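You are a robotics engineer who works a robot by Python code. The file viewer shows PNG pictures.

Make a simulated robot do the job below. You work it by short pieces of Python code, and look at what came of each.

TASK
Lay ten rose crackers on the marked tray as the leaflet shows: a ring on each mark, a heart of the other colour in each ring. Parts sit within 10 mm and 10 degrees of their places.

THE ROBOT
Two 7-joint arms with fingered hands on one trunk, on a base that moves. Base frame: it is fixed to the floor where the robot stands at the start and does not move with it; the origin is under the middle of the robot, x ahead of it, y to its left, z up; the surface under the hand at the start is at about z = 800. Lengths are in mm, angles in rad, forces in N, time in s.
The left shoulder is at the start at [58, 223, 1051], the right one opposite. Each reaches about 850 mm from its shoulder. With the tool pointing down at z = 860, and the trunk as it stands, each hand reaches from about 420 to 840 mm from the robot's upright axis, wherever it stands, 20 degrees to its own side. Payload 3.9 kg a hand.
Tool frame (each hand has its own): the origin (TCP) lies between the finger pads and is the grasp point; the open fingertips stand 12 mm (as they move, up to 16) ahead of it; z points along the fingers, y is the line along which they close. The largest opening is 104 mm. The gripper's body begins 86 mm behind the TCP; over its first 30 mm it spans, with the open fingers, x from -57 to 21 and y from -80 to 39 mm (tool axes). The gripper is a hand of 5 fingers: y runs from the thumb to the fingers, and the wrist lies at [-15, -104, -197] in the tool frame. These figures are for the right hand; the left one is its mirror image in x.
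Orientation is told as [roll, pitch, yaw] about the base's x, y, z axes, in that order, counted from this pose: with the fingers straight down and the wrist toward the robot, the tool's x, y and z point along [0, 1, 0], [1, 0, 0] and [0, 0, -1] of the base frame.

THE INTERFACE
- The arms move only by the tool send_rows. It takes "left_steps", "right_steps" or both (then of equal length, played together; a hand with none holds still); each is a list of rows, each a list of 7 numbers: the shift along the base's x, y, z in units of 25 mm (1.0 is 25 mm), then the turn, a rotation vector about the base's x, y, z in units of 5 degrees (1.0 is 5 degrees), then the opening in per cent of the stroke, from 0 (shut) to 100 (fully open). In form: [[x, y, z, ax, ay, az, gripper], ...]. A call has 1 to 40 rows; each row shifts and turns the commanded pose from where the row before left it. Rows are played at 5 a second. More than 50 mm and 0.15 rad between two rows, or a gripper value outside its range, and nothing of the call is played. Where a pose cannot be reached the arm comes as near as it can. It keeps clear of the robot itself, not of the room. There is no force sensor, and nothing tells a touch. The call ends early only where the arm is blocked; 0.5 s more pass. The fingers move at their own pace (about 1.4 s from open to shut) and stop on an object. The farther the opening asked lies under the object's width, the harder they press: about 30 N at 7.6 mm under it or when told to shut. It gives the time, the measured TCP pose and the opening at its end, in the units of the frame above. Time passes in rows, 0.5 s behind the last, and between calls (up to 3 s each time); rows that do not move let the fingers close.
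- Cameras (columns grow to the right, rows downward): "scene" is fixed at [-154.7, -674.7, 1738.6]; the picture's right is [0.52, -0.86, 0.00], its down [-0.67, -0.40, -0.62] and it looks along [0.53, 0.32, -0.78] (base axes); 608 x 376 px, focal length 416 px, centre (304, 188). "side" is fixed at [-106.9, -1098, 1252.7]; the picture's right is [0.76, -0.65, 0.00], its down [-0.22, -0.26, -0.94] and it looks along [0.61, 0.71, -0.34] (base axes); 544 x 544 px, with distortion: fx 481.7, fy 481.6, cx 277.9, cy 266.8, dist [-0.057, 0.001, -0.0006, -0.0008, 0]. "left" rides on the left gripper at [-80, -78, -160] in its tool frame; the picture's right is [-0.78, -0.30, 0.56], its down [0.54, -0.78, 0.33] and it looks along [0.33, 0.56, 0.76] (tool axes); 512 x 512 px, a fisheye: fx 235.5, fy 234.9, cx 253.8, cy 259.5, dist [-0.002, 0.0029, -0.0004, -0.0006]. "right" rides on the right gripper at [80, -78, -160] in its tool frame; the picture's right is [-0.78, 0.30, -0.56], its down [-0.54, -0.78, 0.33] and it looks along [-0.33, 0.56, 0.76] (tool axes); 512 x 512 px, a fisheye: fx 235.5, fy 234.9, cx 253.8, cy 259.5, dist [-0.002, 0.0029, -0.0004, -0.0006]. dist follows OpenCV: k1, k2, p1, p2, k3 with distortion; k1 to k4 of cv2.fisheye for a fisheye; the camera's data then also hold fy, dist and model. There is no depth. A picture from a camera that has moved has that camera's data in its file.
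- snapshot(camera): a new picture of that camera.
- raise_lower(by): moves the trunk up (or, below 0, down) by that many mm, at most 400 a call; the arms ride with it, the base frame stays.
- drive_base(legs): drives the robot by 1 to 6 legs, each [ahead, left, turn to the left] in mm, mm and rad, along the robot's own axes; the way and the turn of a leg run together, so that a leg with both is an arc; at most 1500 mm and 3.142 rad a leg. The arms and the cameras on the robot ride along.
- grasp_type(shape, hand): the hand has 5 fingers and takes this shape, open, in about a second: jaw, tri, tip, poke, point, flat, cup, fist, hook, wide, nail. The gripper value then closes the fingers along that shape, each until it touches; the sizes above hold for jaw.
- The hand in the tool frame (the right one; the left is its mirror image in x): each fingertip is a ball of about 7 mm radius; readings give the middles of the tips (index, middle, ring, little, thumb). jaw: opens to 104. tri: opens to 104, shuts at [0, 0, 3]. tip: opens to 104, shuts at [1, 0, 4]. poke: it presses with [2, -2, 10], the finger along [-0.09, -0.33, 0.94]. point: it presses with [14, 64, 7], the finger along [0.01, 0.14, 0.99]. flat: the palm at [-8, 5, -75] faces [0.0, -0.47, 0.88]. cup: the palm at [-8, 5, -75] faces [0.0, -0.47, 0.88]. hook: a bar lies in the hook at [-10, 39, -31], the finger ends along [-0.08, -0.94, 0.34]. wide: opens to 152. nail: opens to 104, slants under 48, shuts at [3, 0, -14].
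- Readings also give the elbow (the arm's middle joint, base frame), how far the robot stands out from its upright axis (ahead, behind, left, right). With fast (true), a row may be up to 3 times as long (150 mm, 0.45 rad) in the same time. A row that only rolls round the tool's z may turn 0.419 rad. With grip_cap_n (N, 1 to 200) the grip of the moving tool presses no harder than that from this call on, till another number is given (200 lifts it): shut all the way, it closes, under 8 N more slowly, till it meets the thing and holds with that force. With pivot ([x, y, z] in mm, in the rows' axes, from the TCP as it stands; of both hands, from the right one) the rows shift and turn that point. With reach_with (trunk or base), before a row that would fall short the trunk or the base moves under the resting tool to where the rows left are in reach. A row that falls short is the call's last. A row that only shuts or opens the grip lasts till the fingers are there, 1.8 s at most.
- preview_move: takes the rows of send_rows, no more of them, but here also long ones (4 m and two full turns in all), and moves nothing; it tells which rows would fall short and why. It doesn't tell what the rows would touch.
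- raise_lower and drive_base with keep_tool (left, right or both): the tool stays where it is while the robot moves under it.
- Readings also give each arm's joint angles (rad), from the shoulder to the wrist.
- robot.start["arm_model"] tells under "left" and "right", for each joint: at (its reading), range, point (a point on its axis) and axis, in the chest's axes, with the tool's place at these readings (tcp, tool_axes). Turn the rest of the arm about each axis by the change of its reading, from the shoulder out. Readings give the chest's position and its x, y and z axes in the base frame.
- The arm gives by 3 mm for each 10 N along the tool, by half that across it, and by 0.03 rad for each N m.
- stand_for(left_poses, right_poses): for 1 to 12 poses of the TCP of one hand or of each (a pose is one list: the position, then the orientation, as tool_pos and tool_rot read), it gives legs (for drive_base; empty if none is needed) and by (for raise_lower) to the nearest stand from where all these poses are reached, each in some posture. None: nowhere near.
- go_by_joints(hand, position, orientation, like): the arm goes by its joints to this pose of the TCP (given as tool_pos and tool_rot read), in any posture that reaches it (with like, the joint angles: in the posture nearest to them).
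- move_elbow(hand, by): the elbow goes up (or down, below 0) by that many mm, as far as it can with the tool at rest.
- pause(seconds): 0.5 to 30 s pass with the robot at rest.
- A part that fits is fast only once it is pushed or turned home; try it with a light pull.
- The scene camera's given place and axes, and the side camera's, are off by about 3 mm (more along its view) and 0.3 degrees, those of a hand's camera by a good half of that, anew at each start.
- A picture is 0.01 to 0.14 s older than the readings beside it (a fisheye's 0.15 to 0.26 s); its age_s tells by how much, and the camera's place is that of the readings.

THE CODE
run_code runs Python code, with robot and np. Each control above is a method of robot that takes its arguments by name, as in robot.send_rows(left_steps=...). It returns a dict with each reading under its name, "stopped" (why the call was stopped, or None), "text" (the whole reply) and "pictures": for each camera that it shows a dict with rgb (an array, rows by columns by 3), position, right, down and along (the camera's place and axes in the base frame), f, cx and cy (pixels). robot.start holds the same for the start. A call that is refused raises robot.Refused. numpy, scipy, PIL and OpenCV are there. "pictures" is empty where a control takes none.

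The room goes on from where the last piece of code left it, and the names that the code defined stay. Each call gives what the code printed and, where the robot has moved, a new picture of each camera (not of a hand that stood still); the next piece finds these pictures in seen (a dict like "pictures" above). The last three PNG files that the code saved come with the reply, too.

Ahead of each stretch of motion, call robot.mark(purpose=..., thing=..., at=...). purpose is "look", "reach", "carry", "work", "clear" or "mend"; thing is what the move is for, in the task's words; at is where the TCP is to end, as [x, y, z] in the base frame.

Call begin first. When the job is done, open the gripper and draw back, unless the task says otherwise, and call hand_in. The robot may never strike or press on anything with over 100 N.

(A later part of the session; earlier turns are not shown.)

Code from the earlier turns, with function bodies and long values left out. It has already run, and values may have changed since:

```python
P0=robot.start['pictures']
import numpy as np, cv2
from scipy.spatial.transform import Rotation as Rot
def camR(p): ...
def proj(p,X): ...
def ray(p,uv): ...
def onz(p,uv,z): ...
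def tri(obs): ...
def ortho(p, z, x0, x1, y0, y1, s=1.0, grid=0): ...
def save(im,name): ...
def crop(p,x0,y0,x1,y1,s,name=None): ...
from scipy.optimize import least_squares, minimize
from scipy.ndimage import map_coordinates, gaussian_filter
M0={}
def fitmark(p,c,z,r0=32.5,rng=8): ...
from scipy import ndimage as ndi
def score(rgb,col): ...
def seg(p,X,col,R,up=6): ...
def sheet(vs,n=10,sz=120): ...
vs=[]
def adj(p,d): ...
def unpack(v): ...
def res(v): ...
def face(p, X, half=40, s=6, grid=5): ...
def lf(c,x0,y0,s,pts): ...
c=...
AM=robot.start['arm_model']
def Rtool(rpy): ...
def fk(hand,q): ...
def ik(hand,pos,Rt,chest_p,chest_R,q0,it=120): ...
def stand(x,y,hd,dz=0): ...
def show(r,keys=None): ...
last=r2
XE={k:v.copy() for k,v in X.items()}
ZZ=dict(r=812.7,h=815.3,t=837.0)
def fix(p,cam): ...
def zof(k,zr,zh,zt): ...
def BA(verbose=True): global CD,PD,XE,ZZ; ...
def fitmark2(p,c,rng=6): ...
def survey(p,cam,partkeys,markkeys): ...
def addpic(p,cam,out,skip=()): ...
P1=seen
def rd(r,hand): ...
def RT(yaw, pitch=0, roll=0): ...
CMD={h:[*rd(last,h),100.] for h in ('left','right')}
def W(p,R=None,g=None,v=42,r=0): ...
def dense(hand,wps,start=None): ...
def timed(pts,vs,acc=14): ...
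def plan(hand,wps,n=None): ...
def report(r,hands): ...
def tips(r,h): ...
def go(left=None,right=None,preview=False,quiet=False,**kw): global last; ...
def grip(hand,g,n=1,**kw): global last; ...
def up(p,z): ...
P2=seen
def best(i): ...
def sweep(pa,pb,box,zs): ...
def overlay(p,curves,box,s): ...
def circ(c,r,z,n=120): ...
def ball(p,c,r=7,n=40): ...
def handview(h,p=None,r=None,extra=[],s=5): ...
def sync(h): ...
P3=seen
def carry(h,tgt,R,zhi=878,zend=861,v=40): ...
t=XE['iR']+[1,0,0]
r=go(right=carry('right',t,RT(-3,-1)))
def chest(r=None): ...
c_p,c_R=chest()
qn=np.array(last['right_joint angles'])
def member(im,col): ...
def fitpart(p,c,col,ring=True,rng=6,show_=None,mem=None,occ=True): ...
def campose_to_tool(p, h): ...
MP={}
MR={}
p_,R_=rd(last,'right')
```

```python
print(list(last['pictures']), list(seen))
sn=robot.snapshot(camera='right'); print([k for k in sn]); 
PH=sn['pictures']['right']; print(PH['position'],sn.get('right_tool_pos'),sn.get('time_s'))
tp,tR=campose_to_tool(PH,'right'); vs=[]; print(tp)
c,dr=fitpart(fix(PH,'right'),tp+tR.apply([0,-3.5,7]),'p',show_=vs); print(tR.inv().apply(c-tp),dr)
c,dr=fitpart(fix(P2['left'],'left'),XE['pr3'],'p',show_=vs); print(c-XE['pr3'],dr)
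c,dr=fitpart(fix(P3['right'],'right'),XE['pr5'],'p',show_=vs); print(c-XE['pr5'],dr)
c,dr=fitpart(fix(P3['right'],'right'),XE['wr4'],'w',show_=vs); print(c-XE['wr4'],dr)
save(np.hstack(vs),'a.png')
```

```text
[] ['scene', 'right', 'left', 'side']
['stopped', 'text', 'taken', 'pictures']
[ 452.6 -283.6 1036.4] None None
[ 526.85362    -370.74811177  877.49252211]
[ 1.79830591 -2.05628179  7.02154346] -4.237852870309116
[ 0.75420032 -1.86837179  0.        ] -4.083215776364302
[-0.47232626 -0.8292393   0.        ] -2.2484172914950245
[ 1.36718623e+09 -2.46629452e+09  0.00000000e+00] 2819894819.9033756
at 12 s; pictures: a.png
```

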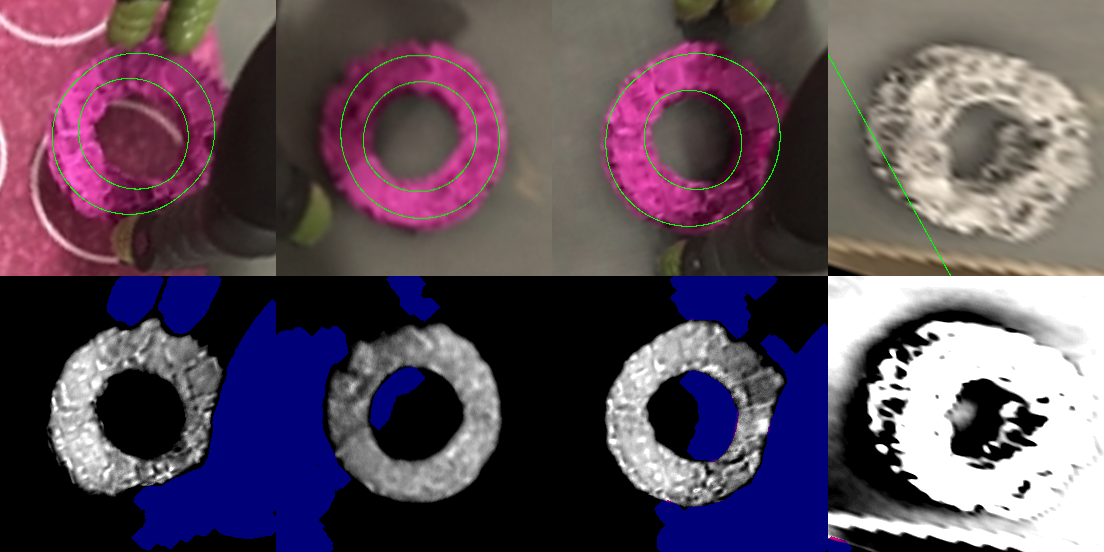

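```python
def member(im,col):
    f=gaussian_filter(im.astype(float),(1.5,1.5,0)); R_,G_,B_=f[...,0],f[...,1],f[...,2]
    if col=='p': return np.clip(((B_-G_)/(R_+12)-0.21)/0.08,0,1)*np.clip((R_-G_-15)/15,0,1)
    g=ndi.grey_closing(G_,size=(7,7)); n=g.shape[0]
    bg=np.median(np.concatenate([g[2],g[-3],g[:,2],g[:,-3]])); fg=np.percentile(g[n//6:-n//6,n//6:-n//6],88)
    return np.clip((g-bg-0.2*(fg-bg))/(0.2*(fg-bg)),0,1)*np.clip((0.30-(R_-G_)/(R_+8))/0.08,0,1)
def inhand(h,col,ring=True,guess=(0,-2,7),p=None,vs=None):
    p=p or robot.snapshot(camera=h)['pictures'][h]; tp,tR=campose_to_tool(p,h)
    c,dr=fitpart(fix(p,h),tp+tR.apply(guess),col,ring,show_=vs); return tR.inv().apply(c-tp),dr,c,p
vs=[]; off,dr,c,_=inhand('right','p',p=PH,vs=vs); print(off,dr)
R=RT(20,-1); t=XE['NR']-R.apply(off)
robot.mark(purpose='carry',thing='pink ring',at=up(t,848).round(1).tolist())
r=go(right=[W(up(t,876),R,r=14),W(up(t,859),v=14)])
def atmark(h,k,col,ring=True,guess=(0,-2,7),marks=(),vs=None):
    off,dr,c,p=inhand(h,col,ring,guess,vs=vs); q=fix(p,h); d=[]
    for m in marks:
        uv,v,sc=fitmark2(q,XE[m]); d.append(v[:2]-XE[m][:2]); print('  mark',m,d[-1].round(1),'r %.1f sc %.0f'%(v[2],sc))
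    d=np.median(d,0) if d else np.zeros(2)
    e=XE[k][:2]+d-c[:2]; print('in hand',off.round(1),'dr %.1f'%dr,'to go',e.round(1)); return e,p
e,p=atmark('right','NR','p',marks=['N','NL','iR','iL'],vs=vs)
save(np.hstack(vs),'a.png')
```

```text
[-0.69199319 -3.04149755  6.98211444] 0.373814289769159
right t 14.3 pos [ 448.  -330.2  858.4] err [ 1.6  0.4 -0.6] roterr [-0.04 -0.23  0.22] w 50.3 elbow [228.6, -644.7, 1148.4] q [-1.01  2.5   1.13  2.09  1.1  -0.89  1.19]
  mark N [ 0.1 -0.2] r 30.6 sc 113
  mark NL [-1.3 -0.9] r 30.6 sc 111
  mark iR [-0.7 -0.3] r 32.1 sc 48
  mark iL [-1.6  0.7] r 30.6 sc 94
in hand [-0.8 -3.3  7. ] dr 0.8 to go [-4.6 -0.8]
at 14 s; pictures: scene, right, side, a.png
```

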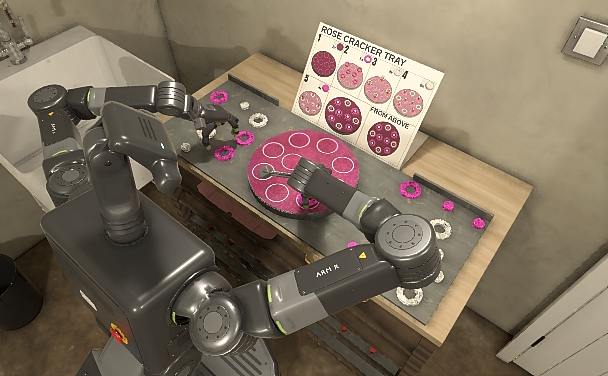

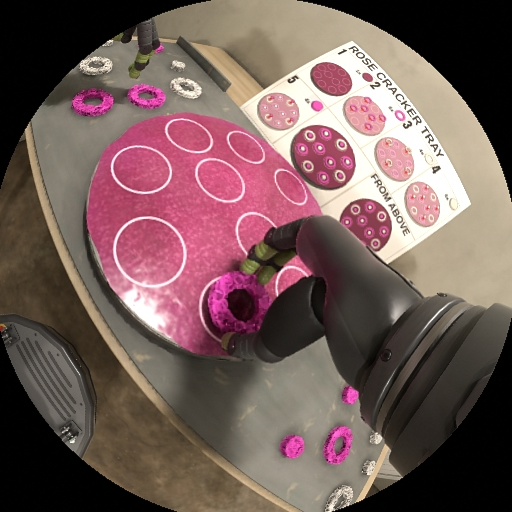

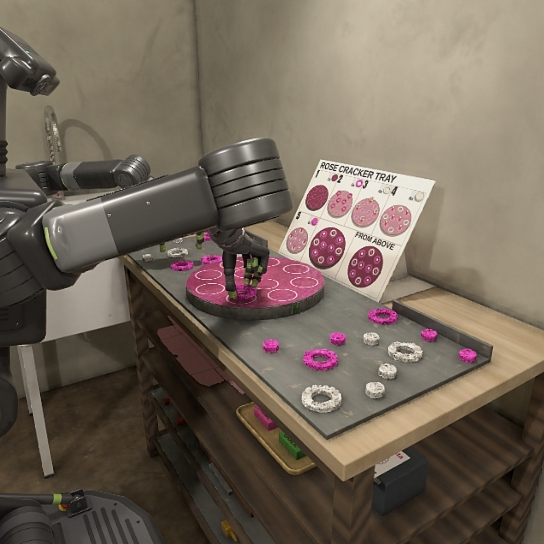

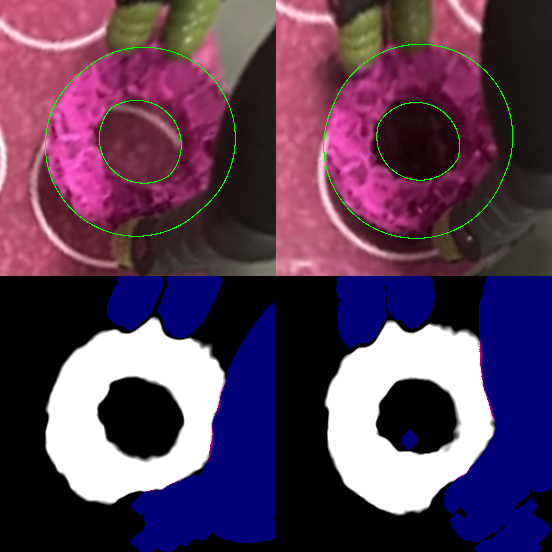

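```python
RM=31.2
def ridge(q,rng=5,n=48):
    im=gaussian_filter(q['rgb'][...,1].astype(float),0.6); out=[]
    a=np.linspace(0,2*np.pi,n,endpoint=False); e=np.stack([np.cos(a),np.sin(a),0*a],-1); rr=np.arange(-rng-3,rng+3.01,0.25)
    for k in M0:
        Pw=XE[k]+e[:,None,:]*(RM+rr)[None,:,None]; uv=proj(q,Pw)
        v=map_coordinates(im,[uv[...,1],uv[...,0]],order=3,prefilter=False,mode='nearest')
        rd_=map_coordinates(q['rgb'][...,0].astype(float),[uv[...,1],uv[...,0]],order=1,mode='nearest')
        for j in range(n):
            if np.linalg.norm(uv[j,len(rr)//2]-[254,259])>245: continue
            i=12+np.argmax(v[j,12:-12])
            if i<=12 or i>=len(rr)-13: continue
            lo,hi=v[j,i-12],v[j,i+12]
            if v[j,i]-max(lo,hi)<30 or abs(lo-hi)>35: continue
            if rd_[j,i-12]<1.4*lo or rd_[j,i+12]<1.4*hi: continue
            w=np.clip(v[j,i-10:i+11]-(v[j,i]+max(lo,hi))/2,0,None); r_=np.sum(w*rr[i-10:i+11])/w.sum()
            out.append((k,proj(q,XE[k]+e[j]*(RM+r_))))
    return out
def resect(p,cam,verbose=True):
    q0=fix(p,cam); q=q0; sg=np.array([1.2,1.2,1.2,.004,.004,.004]); x=np.zeros(6)
    for rng in (6,3):
        pts=ridge(q,rng)
        if len(pts)<25: print('few mark points',len(pts)); return q0
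        C=np.array([XE[k] for k,_ in pts]); UV=np.array([u for _,u in pts])
        f=lambda x:np.concatenate([x,(np.linalg.norm(onz(adj(q0,x*sg),UV,C[0,2])-C,axis=1)-RM)/0.35])
        so=least_squares(f,x,loss='cauchy',f_scale=2); x=so.x; q=adj(q0,x*sg)
    if verbose: print('  resect n %d rms %.2f dpos'%(len(pts),0.35*np.sqrt(np.median(so.fun[6:]**2))*1.5),(q['position']-q0['position']).round(1),'drot',np.degrees(x[3:]*sg[3:]).round(2))
    return q
for nm_,p_,c_ in [('P0',P0['right'],'right'),('P1',P1['right'],'right'),('P2',P2['right'],'right'),('P3',P3['right'],'right'),('PH',PH,'right'),('p',p,'right'),('seen',seen['right'],'right'),('L0',P0['left'],'left'),('L1',P1['left'],'left'),('L2',P2['left'],'left')]:
    print(nm_,p_['position']); q=resect(p_,c_)
```

```text
P0 [ 239.8 -312.2 1230.9]
  resect n 306 rms 0.32 dpos [-0.1 -0.4  1.2] drot [ 0.1   0.03 -0.04]
P1 [ 169.7 -543.2 1231. ]
  resect n 60 rms 0.32 dpos [ 0.4 -0.2  1.3] drot [-0.   -0.01  0.1 ]
P2 [ 454.7 -395.2 1027.2]
  resect n 229 rms 0.20 dpos [ 0.   0.1 -0. ] drot [ 0.15 -0.01  0.02]
P3 [ 449.5 -397.8  981.2]
  resect n 194 rms 0.18 dpos [1.4 0.9 0.7] drot [ 0.15  0.1  -0.02]
PH [ 452.6 -283.6 1036.4]
  resect n 381 rms 0.24 dpos [ 1.5 -0.7 -0.7] drot [ 0.31  0.12 -0.03]
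p [ 346.7 -281.7 1017.2]
  resect n 300 rms 0.26 dpos [-1.4  0.1  2.2] drot [ 0.26 -0.08 -0.53]
seen [ 346.7 -281.7 1017.2]
  resect n 301 rms 0.27 dpos [-1.4  0.   2.2] drot [ 0.26 -0.08 -0.53]
L0 [ 426.2 -107.6 1278.5]
  resect n 136 rms 0.27 dpos [-0.3 -0.8  0.5] drot [-0.04 -0.04 -0.05]
L1 [ 383.  -367.4 1278.5]
few mark points 21
L2 [ 385.2  -56.9 1026.6]
  resect n 263 rms 0.30 dpos [-0.   0.6  0.9] drot [ 0.13 -0.04 -0.01]
at 14 s; pictures: none, as the robot has not moved
```

```python
# regularise the marks to their symmetric pattern
ang={'F':0,'FL':45,'L':90,'NL':135,'N':180,'NR':225,'R':270,'FR':315,'iL':90,'iR':270}
def pat(v): return {k:np.array([v[0]+(v[4] if k[0]=='i' else v[3])*np.cos(np.radians(a)+v[2]),v[1]+(v[4] if k[0]=='i' else v[3])*np.sin(np.radians(a)+v[2]),ZZ['t']]) for k,a in ang.items()}
so=least_squares(lambda v:np.concatenate([(pat(v)[k]-XE[k])[:2] for k in ang]),[537,-262,-.14,116,41]); print(so.x,np.abs(so.fun).max()); XE.update(pat(so.x))
def locate(h,p=None,verbose=True):
    p=p or robot.snapshot(camera=h)['pictures'][h]
    q=resect(p,h,verbose); q0=fix(p,h); tp,tR=campose_to_tool(p,h)
    dR=camR(q).T@camR(q0)     # carries the believed pose to the resected one
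    return q,q['position']+dR@(tp-q0['position']),Rot.from_matrix(dR)*tR
def held(h,col,ring,zt,p=None,vs=None,guess=(0,-2)):
    q,tp,tR=locate(h,p); c,dr=fitpart(q,tp+tR.apply([*guess,zt]),col,ring,show_=vs)
    print('  tcp',tp.round(1),'cmd',CMD[h][0].round(1),'in hand',tR.inv().apply(c-tp).round(1),'dr %.1f'%dr); return q,tp,tR,c
q,tp,tR,c=held('right','p',True,7,p=seen['right'])
q2,tp2,tR2=locate('right',P3['right']); print('grasp tcp',tp2)
e=(XE['NR']-c)[:2]; print('to go',e)
ZMAT=809.3
dz=(tp2[2]-ZMAT+ZZ['t']-0.7)-tp[2]; print('dz',dz)
t=CMD['right'][0]+[*e,dz]
r=go(right=[W(t+[0,0,5],v=8,r=3),W(t,v=5)])
print(r['right_fingertips'])
robot.mark(purpose='clear',thing='pink ring',at=up(t,900).round(1).tolist())
r=grip('right',66)
print(r['right_fingertips'])
```

```text
[ 5.36766468e+02 -2.62131212e+02 -1.38016966e-01  1.16220111e+02
  4.10284273e+01] 0.21776232082459046
  resect n 298 rms 0.28 dpos [-1.3  0.1  2.5] drot [ 0.3  -0.06 -0.51]
  tcp [ 448.2 -330.3  860.2] cmd [ 446.4 -330.6  859. ] in hand [-0.8 -3.3  7. ] dr 0.8
  resect n 194 rms 0.18 dpos [1.6 0.6 0.7] drot [ 0.18  0.19 -0.05]
grasp tcp [ 518.83965976 -487.48988289  821.80250479]
to go [-1.39942889 -0.05376488]
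dz -10.751988502935205
right t 15.3 pos [ 446.6 -329.5  849.9] err [1.6 1.1 1.7] roterr [-0.06  0.    0.17] w 49.7 elbow [229.4, -643.9, 1144.5] q [-1.02  2.5   1.12  2.1   1.07 -0.88  1.21]
[[8.8, 28.9, 4.0], [-8.9, 30.5, 3.4], [-25.3, -3.9, -66.1], [-36.9, -5.9, -69.4], [-1.5, -37.7, 3.1]]
right t 16.9 pos [ 446.7 -330.3  849.1] err [1.7 0.3 0.9] roterr [-0.02 -0.1   0.05] w 74.5 elbow [234.0, -644.6, 1143.5] q [-1.03  2.5   1.12  2.1   1.07 -0.88  1.21]
[[8.6, 40.5, 5.5], [-9.2, 39.8, 3.8], [-25.3, -7.4, -56.5], [-36.2, -7.5, -62.7], [0.4, -44.3, 3.3]]
at 17 s; pictures: scene, right, side
```

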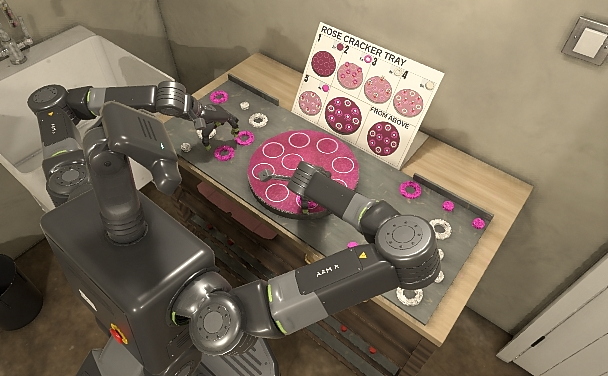

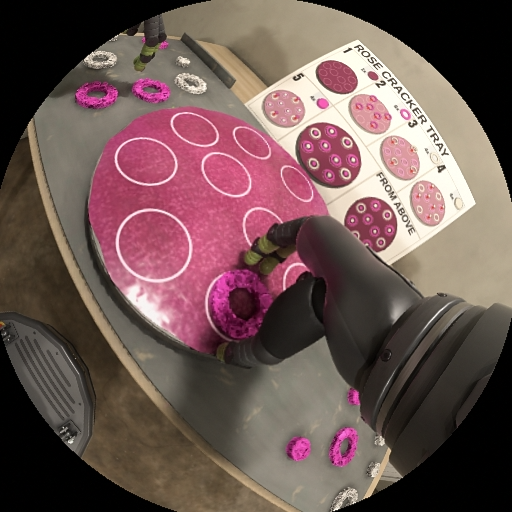

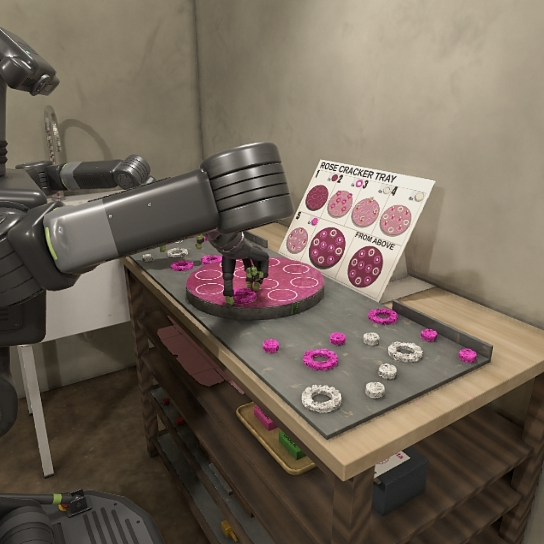

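```python
vs=[]; q,tp,tR=locate('right',seen['right']); ZR=ZZ['t']+3.6
c,dr=fitpart(q,up(XE['NR'],ZR),'p',show_=vs); print('tcp',tp.round(1),'ring off mark',(c-XE['NR']).round(1),dr); save(np.hstack(vs),'a.png')
c_p,c_R=chest(); qn=np.array(last['right_joint angles'])
def fkw(h,q):
    p,R,pts,ax=fk(h,q); return c_R@p+c_p,c_R@R,(c_R@pts.T).T+c_p
def family(h,pos,yaw,n=40,seed=0):
    rs=np.random.RandomState(seed); rg=np.array(AM[h]['range']); out=[]; Rl=c_R.T@Rtool([0,0,np.radians(yaw)]); pl=c_R.T@(np.array(pos)-c_p)
    for i in range(n):
        q0=rg[:,0]+(rg[:,1]-rg[:,0])*(0.05+0.9*rs.rand(7)); q0[3:]=[2.0,1.2,-1.2,1.0]
        def f(q):
            p,R,_,_=fk(h,q); return np.concatenate([(p-pl)/200,(R-Rl).ravel()])
        so=least_squares(f,q0,bounds=(rg[:,0],rg[:,1]),max_nfev=60)
        if so.cost<1e-5: out.append(so.x)
    return out
for pos,yaw in [(up(XE['pr6'],940),-8)]:
    F=sorted(family('right',pos,yaw,60),key=lambda q:q[1])
    for q in F[::2]:
        path=np.array([fkw('right',qn+(q-qn)*t)[0] for t in np.linspace(0,1,21)])
        print(q.round(2),'elbow',fkw('right',q)[2][3].round(),'mid',path[10].round(),'zmin',path[:,2].min().round())
```

```text
resect n 305 rms 0.28 dpos [ 1.3  0.5 -0.7] drot [ 0.07  0.09 -0.13]
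tcp [ 447.  -330.2  849. ] ring off mark [ 2.9 -0.3  3.6] 0.8108313760392465
[ 2.74 -0.28  2.48  2.04  1.58  0.72  1.54] elbow [ 197. -373. 1311.] mid [-344. -641. 1295.] zmin 717.0
[ 2.79 -0.21  2.55  2.04  1.53  0.63  1.54] elbow [ 184. -392. 1323.] mid [-359. -629. 1289.] zmin 707.0
[ 0.94  0.7  -0.06  2.04  0.79 -2.01  0.38] elbow [ 163. -660.  886.] mid [ 361. -764.  983.] zmin 850.0
[ 0.95  0.71 -0.08  2.04  0.81 -1.99  0.39] elbow [ 160. -664.  888.] mid [ 362. -762.  982.] zmin 850.0
[ 0.99  0.89 -0.24  2.04  0.96 -1.84  0.53] elbow [ 131. -700.  924.] mid [ 373. -741.  978.] zmin 850.0
[ 1.    0.93 -0.27  2.04  0.98 -1.81  0.55] elbow [ 127. -705.  931.] mid [ 375. -738.  977.] zmin 850.0
[ 1.03  0.99 -0.34  2.04  1.03 -1.75  0.58] elbow [ 118. -715.  945.] mid [ 377. -733.  976.] zmin 850.0
[ 1.06  1.02 -0.38  2.04  1.05 -1.72  0.6 ] elbow [ 113. -719.  953.] mid [ 379. -730.  976.] zmin 850.0
[ 1.07  1.03 -0.4   2.04  1.06 -1.71  0.61] elbow [ 111. -721.  957.] mid [ 379. -729.  975.] zmin 850.0
[ 1.07  1.04 -0.41  2.04  1.06 -1.7   0.61] elbow [ 110. -722.  959.] mid [ 379. -729.  975.] zmin 850.0
[ 1.1   1.07 -0.46  2.04  1.09 -1.67  0.63] elbow [ 105. -726.  967.] mid [ 380. -727.  975.] zmin 850.0
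[ 1.11  1.08 -0.48  2.04  1.09 -1.66  0.64] elbow [ 104. -728.  971.] mid [ 380. -727.  975.] zmin 850.0
[ 1.12  1.09 -0.5   2.04  1.1  -1.65  0.64] elbow [ 102. -729.  974.] mid [ 380. -726.  974.] zmin 850.0
[ 1.14  1.1  -0.52  2.04  1.11 -1.63  0.65] elbow [ 100. -730.  977.] mid [ 380. -726.  974.] zmin 850.0
[ 1.15  1.11 -0.54  2.04  1.12 -1.62  0.65] elbow [  98. -732.  981.] mid [ 380. -725.  974.] zmin 850.0
[ 1.17  1.12 -0.56  2.04  1.12 -1.61  0.66] elbow [  97. -733.  984.] mid [ 380. -725.  974.] zmin 850.0
[ 1.19  1.13 -0.59  2.04  1.13 -1.6   0.67] elbow [  95. -734.  988.] mid [ 380. -725.  974.] zmin 850.0
[ 1.21  1.15 -0.63  2.04  1.14 -1.58  0.68] elbow [  93. -736.  993.] mid [ 380. -725.  974.] zmin 850.0
[ 1.22  1.16 -0.64  2.04  1.15 -1.57  0.68] elbow [  92. -737.  995.] mid [ 379. -725.  973.] zmin 850.0
[ 1.24  1.17 -0.67  2.04  1.16 -1.56  0.68] elbow [  90. -738.  999.] mid [ 379. -725.  973.] zmin 850.0
[ 1.32  1.2  -0.77  2.04  1.18 -1.51  0.7 ] elbow [  85. -741. 1011.] mid [ 377. -726.  973.] zmin 850.0
[ 1.37  1.22 -0.84  2.04  1.2  -1.49  0.71] elbow [  82. -743. 1019.] mid [ 376. -727.  972.] zmin 850.0
[ 1.69  1.28 -1.23  2.04  1.26 -1.37  0.76] elbow [  71. -747. 1054.] mid [ 364. -738.  969.] zmin 850.0
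[ 2.14  1.29 -1.74  2.04  1.32 -1.24  0.8 ] elbow [  60. -746. 1092.] mid [ 348. -752.  956.] zmin 850.0
[-0.68  1.89  1.02  2.04  1.37 -1.13  0.82] elbow [  54. -742. 1122.] mid [ 461. -476.  906.] zmin 850.0
[-0.44  1.96  0.72  2.04  1.42 -1.02  0.85] elbow [  50. -733. 1155.] mid [ 458. -486.  906.] zmin 850.0
[-0.36  2.    0.61  2.04  1.44 -0.97  0.85] elbow [  48. -728. 1169.] mid [ 457. -488.  905.] zmin 850.0
[-0.28  2.06  0.49  2.04  1.48 -0.89  0.86] elbow [  47. -720. 1190.] mid [ 456. -487.  902.] zmin 850.0
[-0.19  2.16  0.33  2.04  1.54 -0.77  0.87] elbow [  48. -703. 1221.] mid [ 453. -482.  896.] zmin 850.0
[-0.12  2.33  0.16  2.04  1.64 -0.58  0.87] elbow [  53. -670. 1264.] mid [ 446. -470.  883.] zmin 850.0
at 17 s; pictures: a.png
```

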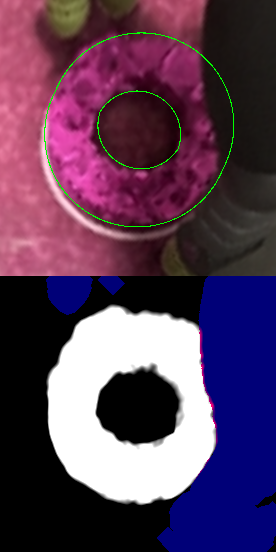

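```python
PL={'NR':c.copy()}
p=CMD['right'][0]
r=go(right=[W(up(p,p[2]+16),v=14,r=4),W(up(p+[0,-25,0],915),g=70,v=30)])
t=up(XE['pr6'],912)
robot.mark(purpose='reach',thing='pink ring',at=up(t,821).round(1).tolist())
try:
    r=robot.go_by_joints(hand='right',position=t.round(1).tolist(),orientation=[0,np.radians(-1),np.radians(0)],like=[1.19,1.13,-0.59,2.04,1.13,-1.6,0.67]); last=r
    CMD['right'][0]=t.copy(); CMD['right'][1]=RT(0,-1); report(r,['right'])
except robot.Refused as e: print('refused',e)
```

```text
right t 18.4 pos [ 447.3 -356.3  915.6] err [ 2.3 -0.7  0.6] roterr [-0.02 -0.1   0.05] w 76.3 elbow [199.3, -663.1, 1170.6] q [-0.87  2.41  1.16  2.09  1.33 -0.91  1.  ]
right t 22.9 pos [ 423.7 -591.2  912.2] err [ 1.5 -0.6  0.2] roterr [0.4  0.08 0.12] w 76.3 elbow [74.7, -738.7, 980.5] q [ 1.04  1.18 -0.54  2.05  1.17 -1.44  0.52]
at 23 s; pictures: scene, right, side
```

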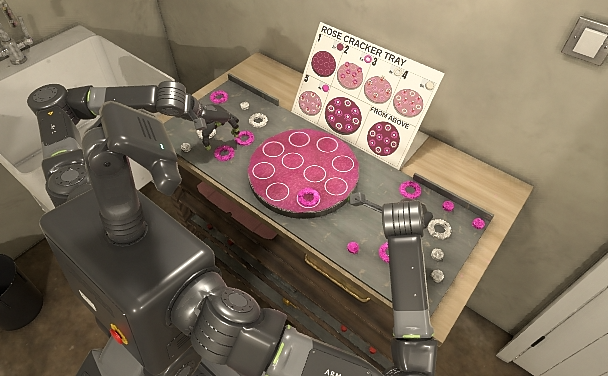

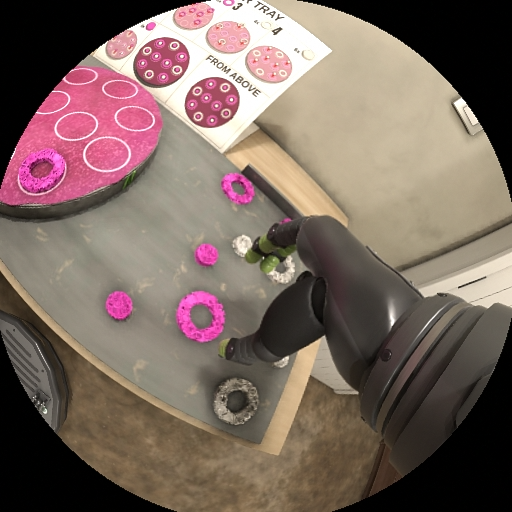

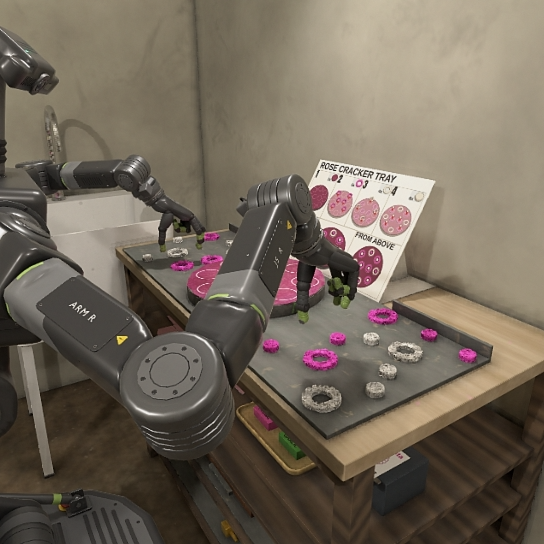

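```python
def look_part(h,k,p=None,vs=None,z=None):
    q,tp,tR=locate(h,p); c,dr=fitpart(q,XE[k] if z is None else up(XE[k],z),k[0],k[1]=='r',show_=vs)
    print('  tcp',tp.round(1),'cmd',CMD[h][0].round(1),k,c.round(1),'vs map',(c-XE[k]).round(1),'dr %.1f'%dr); return q,tp,tR,c
vs=[]; q,tp,tR,c=look_part('right','pr6',seen['right'],vs)
for k in ['pr4','ph1','ph2','wr4']: 
    cc,dr=fitpart(q,XE[k],k[0],k[1]=='r',show_=vs); print(k,(cc-XE[k]).round(1),round(dr,1))
cc,dr=fitpart(q,up(XE['NR'],ZR),'p',show_=vs); print('NR',(cc-XE['NR']).round(1),dr)
save(np.hstack(vs),'a.png')
def pv(h,wps):
    rows,_,_=plan(h,wps); rows=np.array(rows)
    if len(rows)>40:
        m=int(np.ceil(len(rows)/40)); rows=np.array([np.concatenate([rows[i:i+m,:6].sum(0),rows[i:i+m,6][-1:]]) for i in range(0,len(rows),m)])
    t=robot.preview_move(**{h+'_steps':rows.tolist()})['text'].split('\n')[0]; print('  preview:',t); return 'every row is in reach' in t
t=up(c,820.5)
pv('right',[W(up(t,836),v=30,r=5),W(t,v=8),W(up(t,878),r=30),W(up(XE['iR'],878),RT(0,-1),r=14),W(up(XE['iR'],848))])
```

```text
resect n 200 rms 0.25 dpos [-5.2 -1.3  0.2] drot [ 0.39  0.03 -0.25]
  tcp [ 416.4 -593.5  912.5] cmd [ 422.2 -590.6  912. ] pr6 [ 416.3 -592.4  813.4] vs map [-5.9 -1.8  0. ] dr -0.0
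pr4 [-5.4 -2.8  0. ] 0.0
ph1 [-5.8 -1.3  0. ] -0.3
ph2 [-5.6 -2.   0. ] -0.5
wr4 [-7.3 -3.8  0. ] -1.0
NR [1.5 2.  3.6] 1.3202496216094959
  preview: every row is in reach
at 23 s; pictures: scene, side, a.png
```

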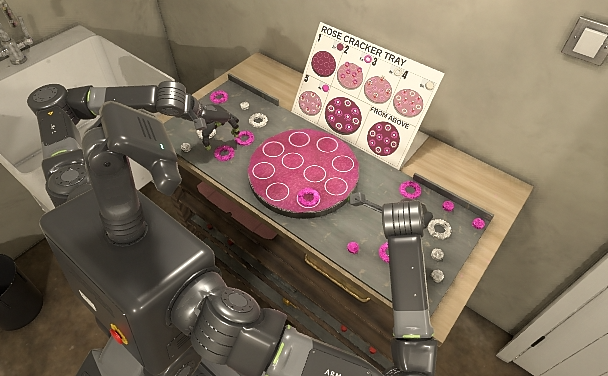

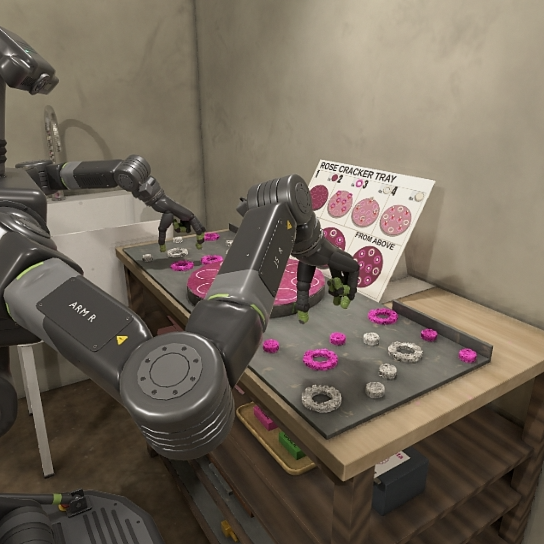

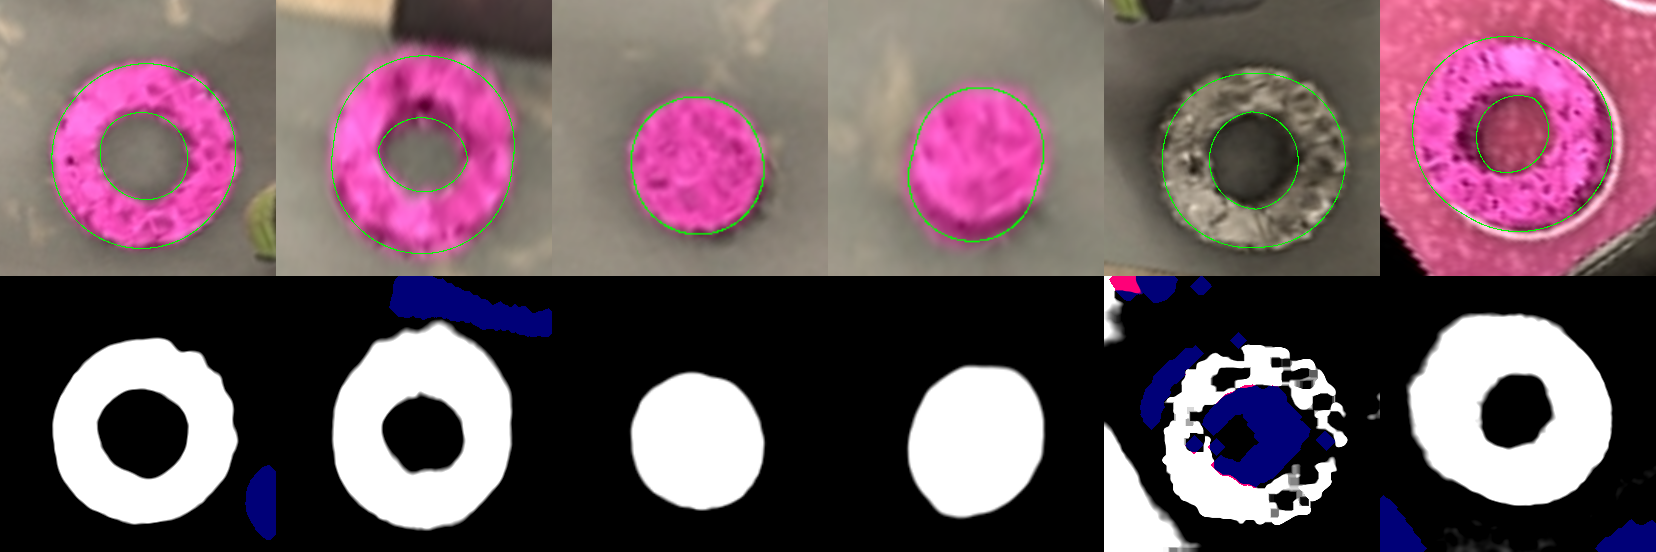

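```python
def traycheck(p,cam='scene',keys=None):
    q=fix(p,cam); out={}
    for k in keys or M0:
        uv,v,sc=fitmark2(q,XE[k],rng=8)
        if sc>(30 if cam=='scene' else 15) and abs(v[2]-31)<0.6: out[k]=v[:2]-XE[k][:2]
    return out
for nm_,pp in [('P1',P1),('P3',P3),('now',seen)]:
    o=traycheck(pp['scene']); print(nm_,{k:v.round(1).tolist() for k,v in o.items()})
a=ortho(fix(P1['scene'],'scene'),837.7,350,720,-450,-70,1.6,50); b=ortho(fix(seen['scene'],'scene'),837.7,350,720,-450,-70,1.6,50)
save(np.hstack([a,b]),'a.png')
```

```text
P1 {'FL': [-0.3, -0.2], 'F': [-0.1, 0.0], 'FR': [-0.1, 0.1], 'L': [-0.2, -0.4], 'iL': [-0.3, -0.2], 'iR': [-0.2, -0.0], 'R': [-0.4, 0.3], 'NL': [-0.1, -0.2], 'N': [-0.1, -0.3], 'NR': [0.0, 0.2]}
P3 {'FL': [-0.3, -0.2], 'F': [-0.1, 0.0], 'FR': [0.0, 0.1], 'L': [-0.2, -0.4], 'iL': [-0.3, -0.2], 'iR': [-0.3, 0.1], 'R': [-0.5, 0.4], 'NL': [-0.1, -0.2], 'N': [-0.1, -0.3], 'NR': [0.0, 0.2]}
now {'FL': [3.1, 1.9], 'F': [3.8, 2.4], 'FR': [4.3, 2.2], 'L': [3.0, 1.4], 'iL': [3.3, 1.4], 'iR': [4.1, 1.6], 'R': [4.5, 1.8], 'NL': [3.4, 1.0], 'N': [3.5, 0.7]}
at 23 s; pictures: a.png
```

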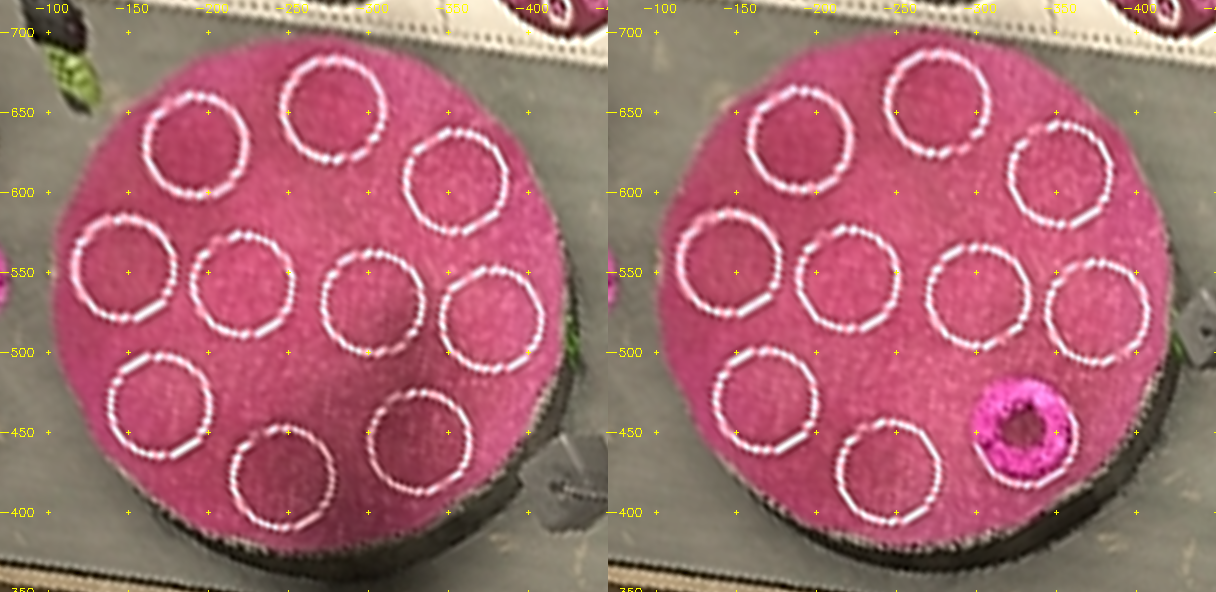

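```python
BASE=traycheck(P1['scene']); TP=so_x=np.array([536.766,-262.131,-0.13802,116.22,41.03])
def tray_update(p=None,apply=True):
    global TP
    p=p or robot.snapshot(camera='scene')['pictures']['scene']; o=traycheck(p)
    if len(o)<2: print('  tray: too few marks',list(o)); return
    tg={k:XE[k][:2]+o[k]-BASE[k] for k in o}
    f=lambda v:np.concatenate([pat([*v,*TP[3:]])[k][:2]-tg[k] for k in tg]+[[(v[2]-TP[2])*20]])
    so=least_squares(f,TP[:3],loss='soft_l1',f_scale=0.5); d=so.x-TP[:3]
    print('  tray moved',d[:2].round(1),'%.2f deg'%np.degrees(d[2]),'marks',len(o))
    if apply and (np.abs(d[:2]).max()>0.8 or abs(d[2])>0.006): TP=np.array([*so.x,*TP[3:]]); XE.update(pat(TP))
PRH=robot.snapshot(camera='right')['pictures']['right']
tray_update(seen['scene'])
q,tp,tR,c=look_part('right','pr6',PRH)
ZG=820.8
t=CMD['right'][0]+np.array([*(c-tp)[:2],0]); t[2]=ZG
robot.mark(purpose='reach',thing='pink ring',at=t.round(1).tolist())
r=go(right=[W(up(t,836),g=68,v=30,r=5),W(t,v=7)])
print(r['right_fingertips'])
r=grip('right',35,grip_cap_n=6); print(r['right_fingertips'])
q,tp,tR,c=held('right','p',True,7)
```

```text
tray moved [3.9 1.6] 0.36 deg marks 9
  resect n 195 rms 0.24 dpos [ 0.1 -0.8  0.2] drot [0.19 0.13 0.01]
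  tcp [ 422.3 -592.6  912.5] cmd [ 422.2 -590.6  912. ] pr6 [ 422.2 -591.5  813.4] vs map [ 0.  -0.9  0. ] dr -0.0
right t 25.0 pos [ 422.8 -589.4  820.1] err [ 0.7  0.1 -0.7] roterr [0.4  0.14 0.12] w 69.8 elbow [49.6, -737.0, 963.5] q [ 0.84  1.22 -0.62  2.06  1.02 -1.2   0.57]
[[8.7, 42.8, 3.9], [-8.9, 42.0, 4.3], [-24.5, -7.3, -56.4], [-35.4, -8.3, -61.8], [-0.4, -43.0, 2.9]]
right t 26.4 pos [ 422.7 -589.2  820.6] err [ 0.6  0.3 -0.2] roterr [0.4  0.14 0.06] w 52.1 elbow [49.6, -737.0, 963.5] q [ 0.84  1.22 -0.62  2.06  1.02 -1.2   0.57]
[[9.3, 33.2, 4.6], [-9.5, 32.0, 4.3], [-25.0, -7.1, -61.1], [-36.5, -7.9, -66.3], [0.6, -34.9, 2.6]]
  resect n 106 rms 0.18 dpos [-1.8  0.2  0.6] drot [0.08 0.15 0.05]
  tcp [ 421.6 -590.   821.6] cmd [ 422.1 -589.5  820.8] in hand [-1.4  0.4  7. ] dr -0.1
at 26 s; pictures: scene, right, side
```

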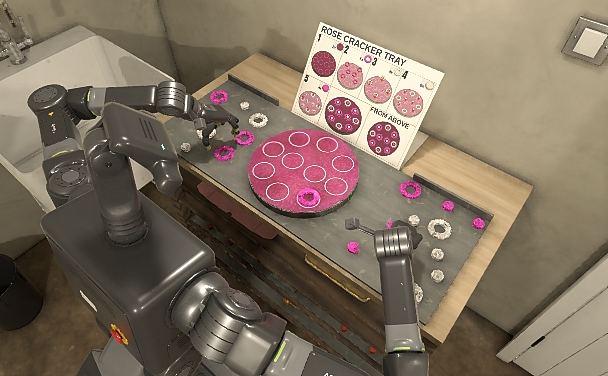

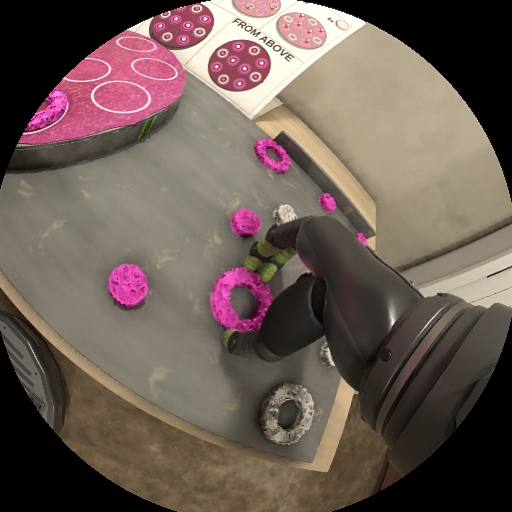

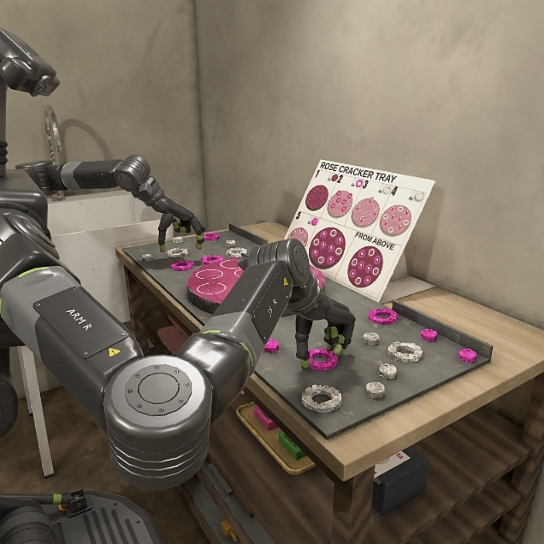

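```python
def ring_over(h,k,yaw,off,col,thing):
    R=RT(yaw,-1); t=XE[k]-R.apply([off[0],off[1],0]); w=carry(h,t,R,zend=860)
    if not pv(h,w+[W(up(t,849))]): raise RuntimeError('not in reach')
    robot.mark(purpose='carry',thing=thing,at=up(t,850.5).round(1).tolist())
    r=go(**{h:w}); print(r[h+'_fingertips'])
    vs=[]; q,tp,tR,c=held(h,col,True,7,vs=vs); save(np.hstack(vs),'a.png')
    e=(XE[k]-c)[:2]; print('  to go',e.round(1)); return e,tp
e,tp=ring_over('right','iR',0,(-1.0,0),'p','pink ring')
```

```text
preview: every row is in reach
right t 30.2 pos [ 535.2 -301.4  860.1] err [-0.1 -1.2  0.1] roterr [-0.17 -0.03 -0.  ] w 51.4 elbow [280.4, -555.6, 926.2] q [ 1.3   0.3  -1.    1.74  0.61 -1.67  0.92]
[[9.3, 33.2, 4.6], [-9.5, 32.0, 4.3], [-25.2, -3.9, -66.1], [-36.9, -5.5, -71.3], [0.6, -34.9, 2.6]]
  resect n 326 rms 0.19 dpos [ 1.   0.3 -0.2] drot [ 0.08  0.11 -0.05]
  tcp [ 535.2 -300.8  859.2] cmd [ 535.3 -300.2  860. ] in hand [-1.8 -0.7  7. ] dr 0.8
  to go [0.6 1.4]
at 30 s; pictures: scene, right, side, a.png
```

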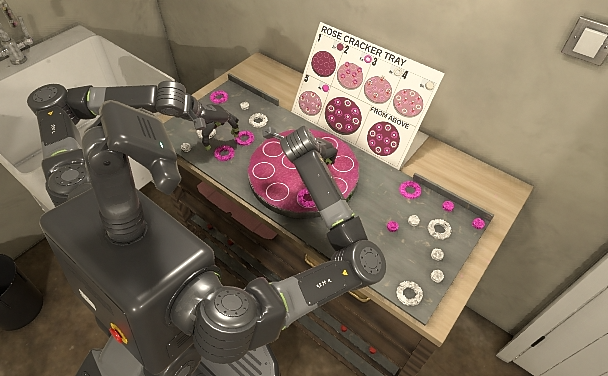

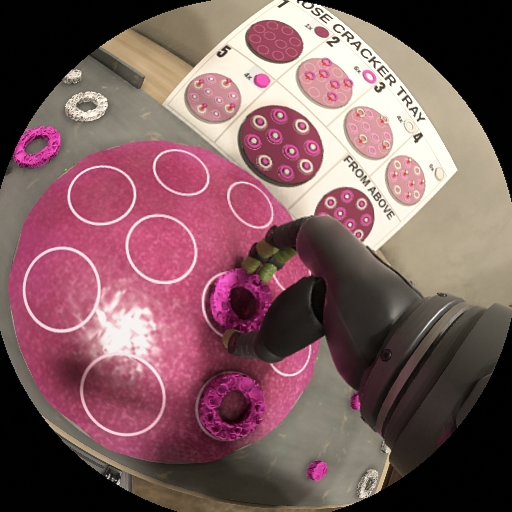

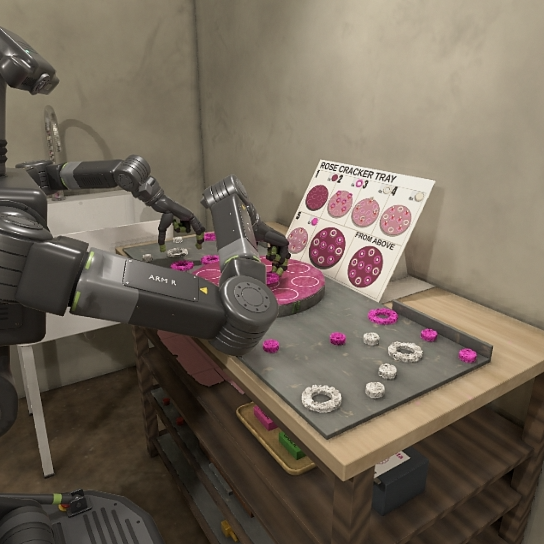

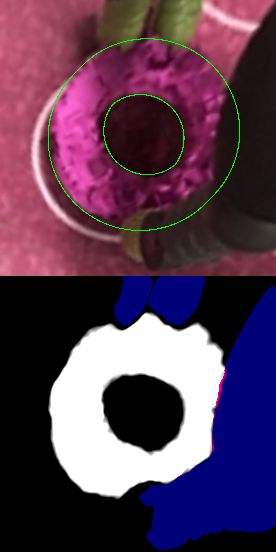

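```python
ZP=850.7
def ring_down(h,e,tp,thing,gopen=65):
    z=(tp[2]*0.6+0.4*last[h+'_tool_pos'][2]); t=CMD[h][0]+[*e,ZP-z]
    r=go(**{h:[W(t+[0,0,5],v=8,r=3),W(t,v=5)]})
    robot.mark(purpose='clear',thing=thing,at=up(t,880).round(1).tolist())
    rows,end,_=plan(h,[W(up(t,t[2]+14),g=gopen,v=12,r=4),W(up(t,880),v=20)])
    rows=[[0,0,0,0,0,0,gopen]]+[r_[:6]+[gopen] for r_ in rows]
    global_send(h,rows,end)
def global_send(h,rows,end,**kw):
    global last
    r=robot.send_rows(**{h+'_steps':rows},**kw); last=r; CMD[h]=end; report(r,[h])
    if r['stopped']: raise RuntimeError(r['text'])
    return r
def placed(h,keys,cols,p=None):
    q,tp,tR=locate(h,p); vs=[]
    for k,col in zip(keys,cols):
        c,dr=fitpart(q,up(XE[k],ZR),col,show_=vs); print('  ring on',k,'off',(c-XE[k])[:2].round(1),'dr %.1f'%dr)
    return vs,q
ring_down('right',e,tp,'pink ring')
vs,q=placed('right',['iR','NR'],'pp'); save(np.hstack(vs),'a.png'); tray_update()
qq=resect(PRH,'right')
save(np.hstack([ortho(qq,809.3,560,760,-800,-460,2,20),ortho(fix(P1['left'],'left'),809.3,560,760,-800,-460,2,20)]),'b.png')
```

```text
right t 31.0 pos [ 535.7 -299.1  851.1] err [-0.2 -0.3 -0. ] roterr [-0.17 -0.03 -0.  ] w 52.0 elbow [278.0, -549.0, 922.1] q [ 1.29  0.3  -1.01  1.74  0.6  -1.65  0.92]
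right t 33.1 pos [ 535.1 -299.7  880.2] err [-0.8 -0.9  0.2] roterr [-0.17 -0.03 -0.  ] w 68.8 elbow [285.5, -546.9, 935.8] q [ 1.34  0.29 -0.98  1.74  0.63 -1.7   0.91]
  resect n 335 rms 0.19 dpos [-0.3 -1.2 -0.9] drot [0.09 0.05 0.03]
  ring on iR off [ 1.4 -1.1] dr 0.6
  ring on NR off [ 0.5 -0.8] dr 0.2
  tray moved [-0.1  0.1] 0.00 deg marks 4
  resect n 195 rms 0.24 dpos [ 0.1 -0.8  0.2] drot [0.19 0.13 0.01]
at 33 s; pictures: scene, right, side, a.png, b.png
```

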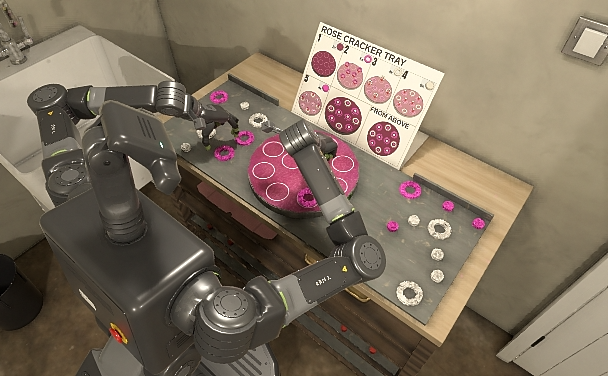

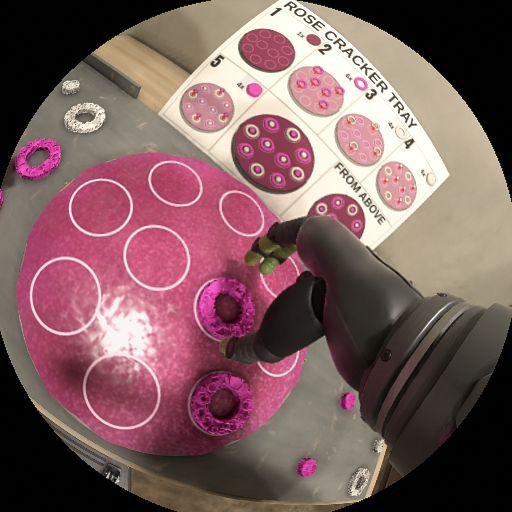

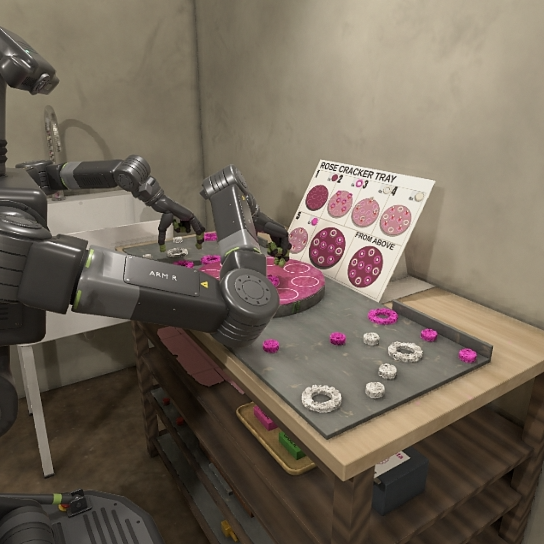

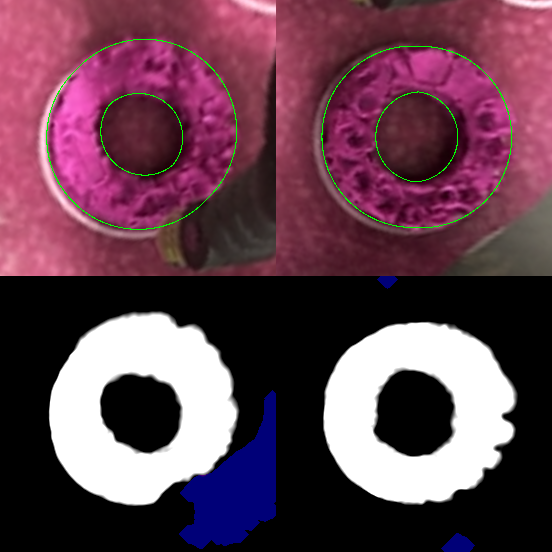

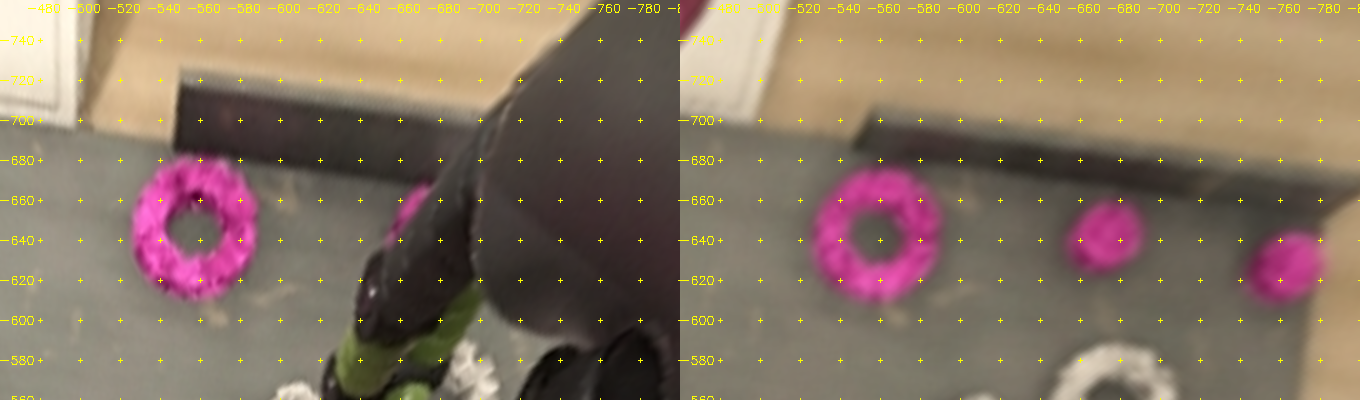

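```python
def reach_over(h,k,yaw,thing,g=68,zh=850,zhi=880,pitch=-1,zg=820.8):
    t=XE[k]; p=CMD[h][0]
    w=[W(up(t,zhi),RT(yaw,pitch),g,r=26),W(up(t,zh),v=22)]
    if not pv(h,w+[W(up(t,zg))]): raise RuntimeError('not in reach')
    robot.mark(purpose='reach',thing=thing,at=up(t,zg).round(1).tolist())
    go(**{h:w})
    vs=[]; q,tp,tR,c=look_part(h,k,vs=vs); save(np.hstack(vs),'a.png'); return q,tp,tR,c
q,tp,tR,c=reach_over('right','pr4',48,'pink ring',g=66,zh=856)
```

```text
preview: every row is in reach
right t 36.5 pos [ 641.1 -557.4  856.3] err [ 0.7 -1.3  0.3] roterr [-0.19  0.09 -0.04] w 70.5 elbow [282.5, -591.1, 1002.0] q [ 1.52  0.42 -0.72  0.59  1.36 -1.4  -0.97]
  resect n 202 rms 0.26 dpos [-1.1 -0.8  0. ] drot [0.06 0.18 0.07]
  tcp [ 641.  -559.4  856.3] cmd [ 640.4 -556.1  856. ] pr4 [ 640.8 -556.9  813.4] vs map [ 0.4 -0.9  0. ] dr -0.0
at 37 s; pictures: scene, right, side, a.png
```

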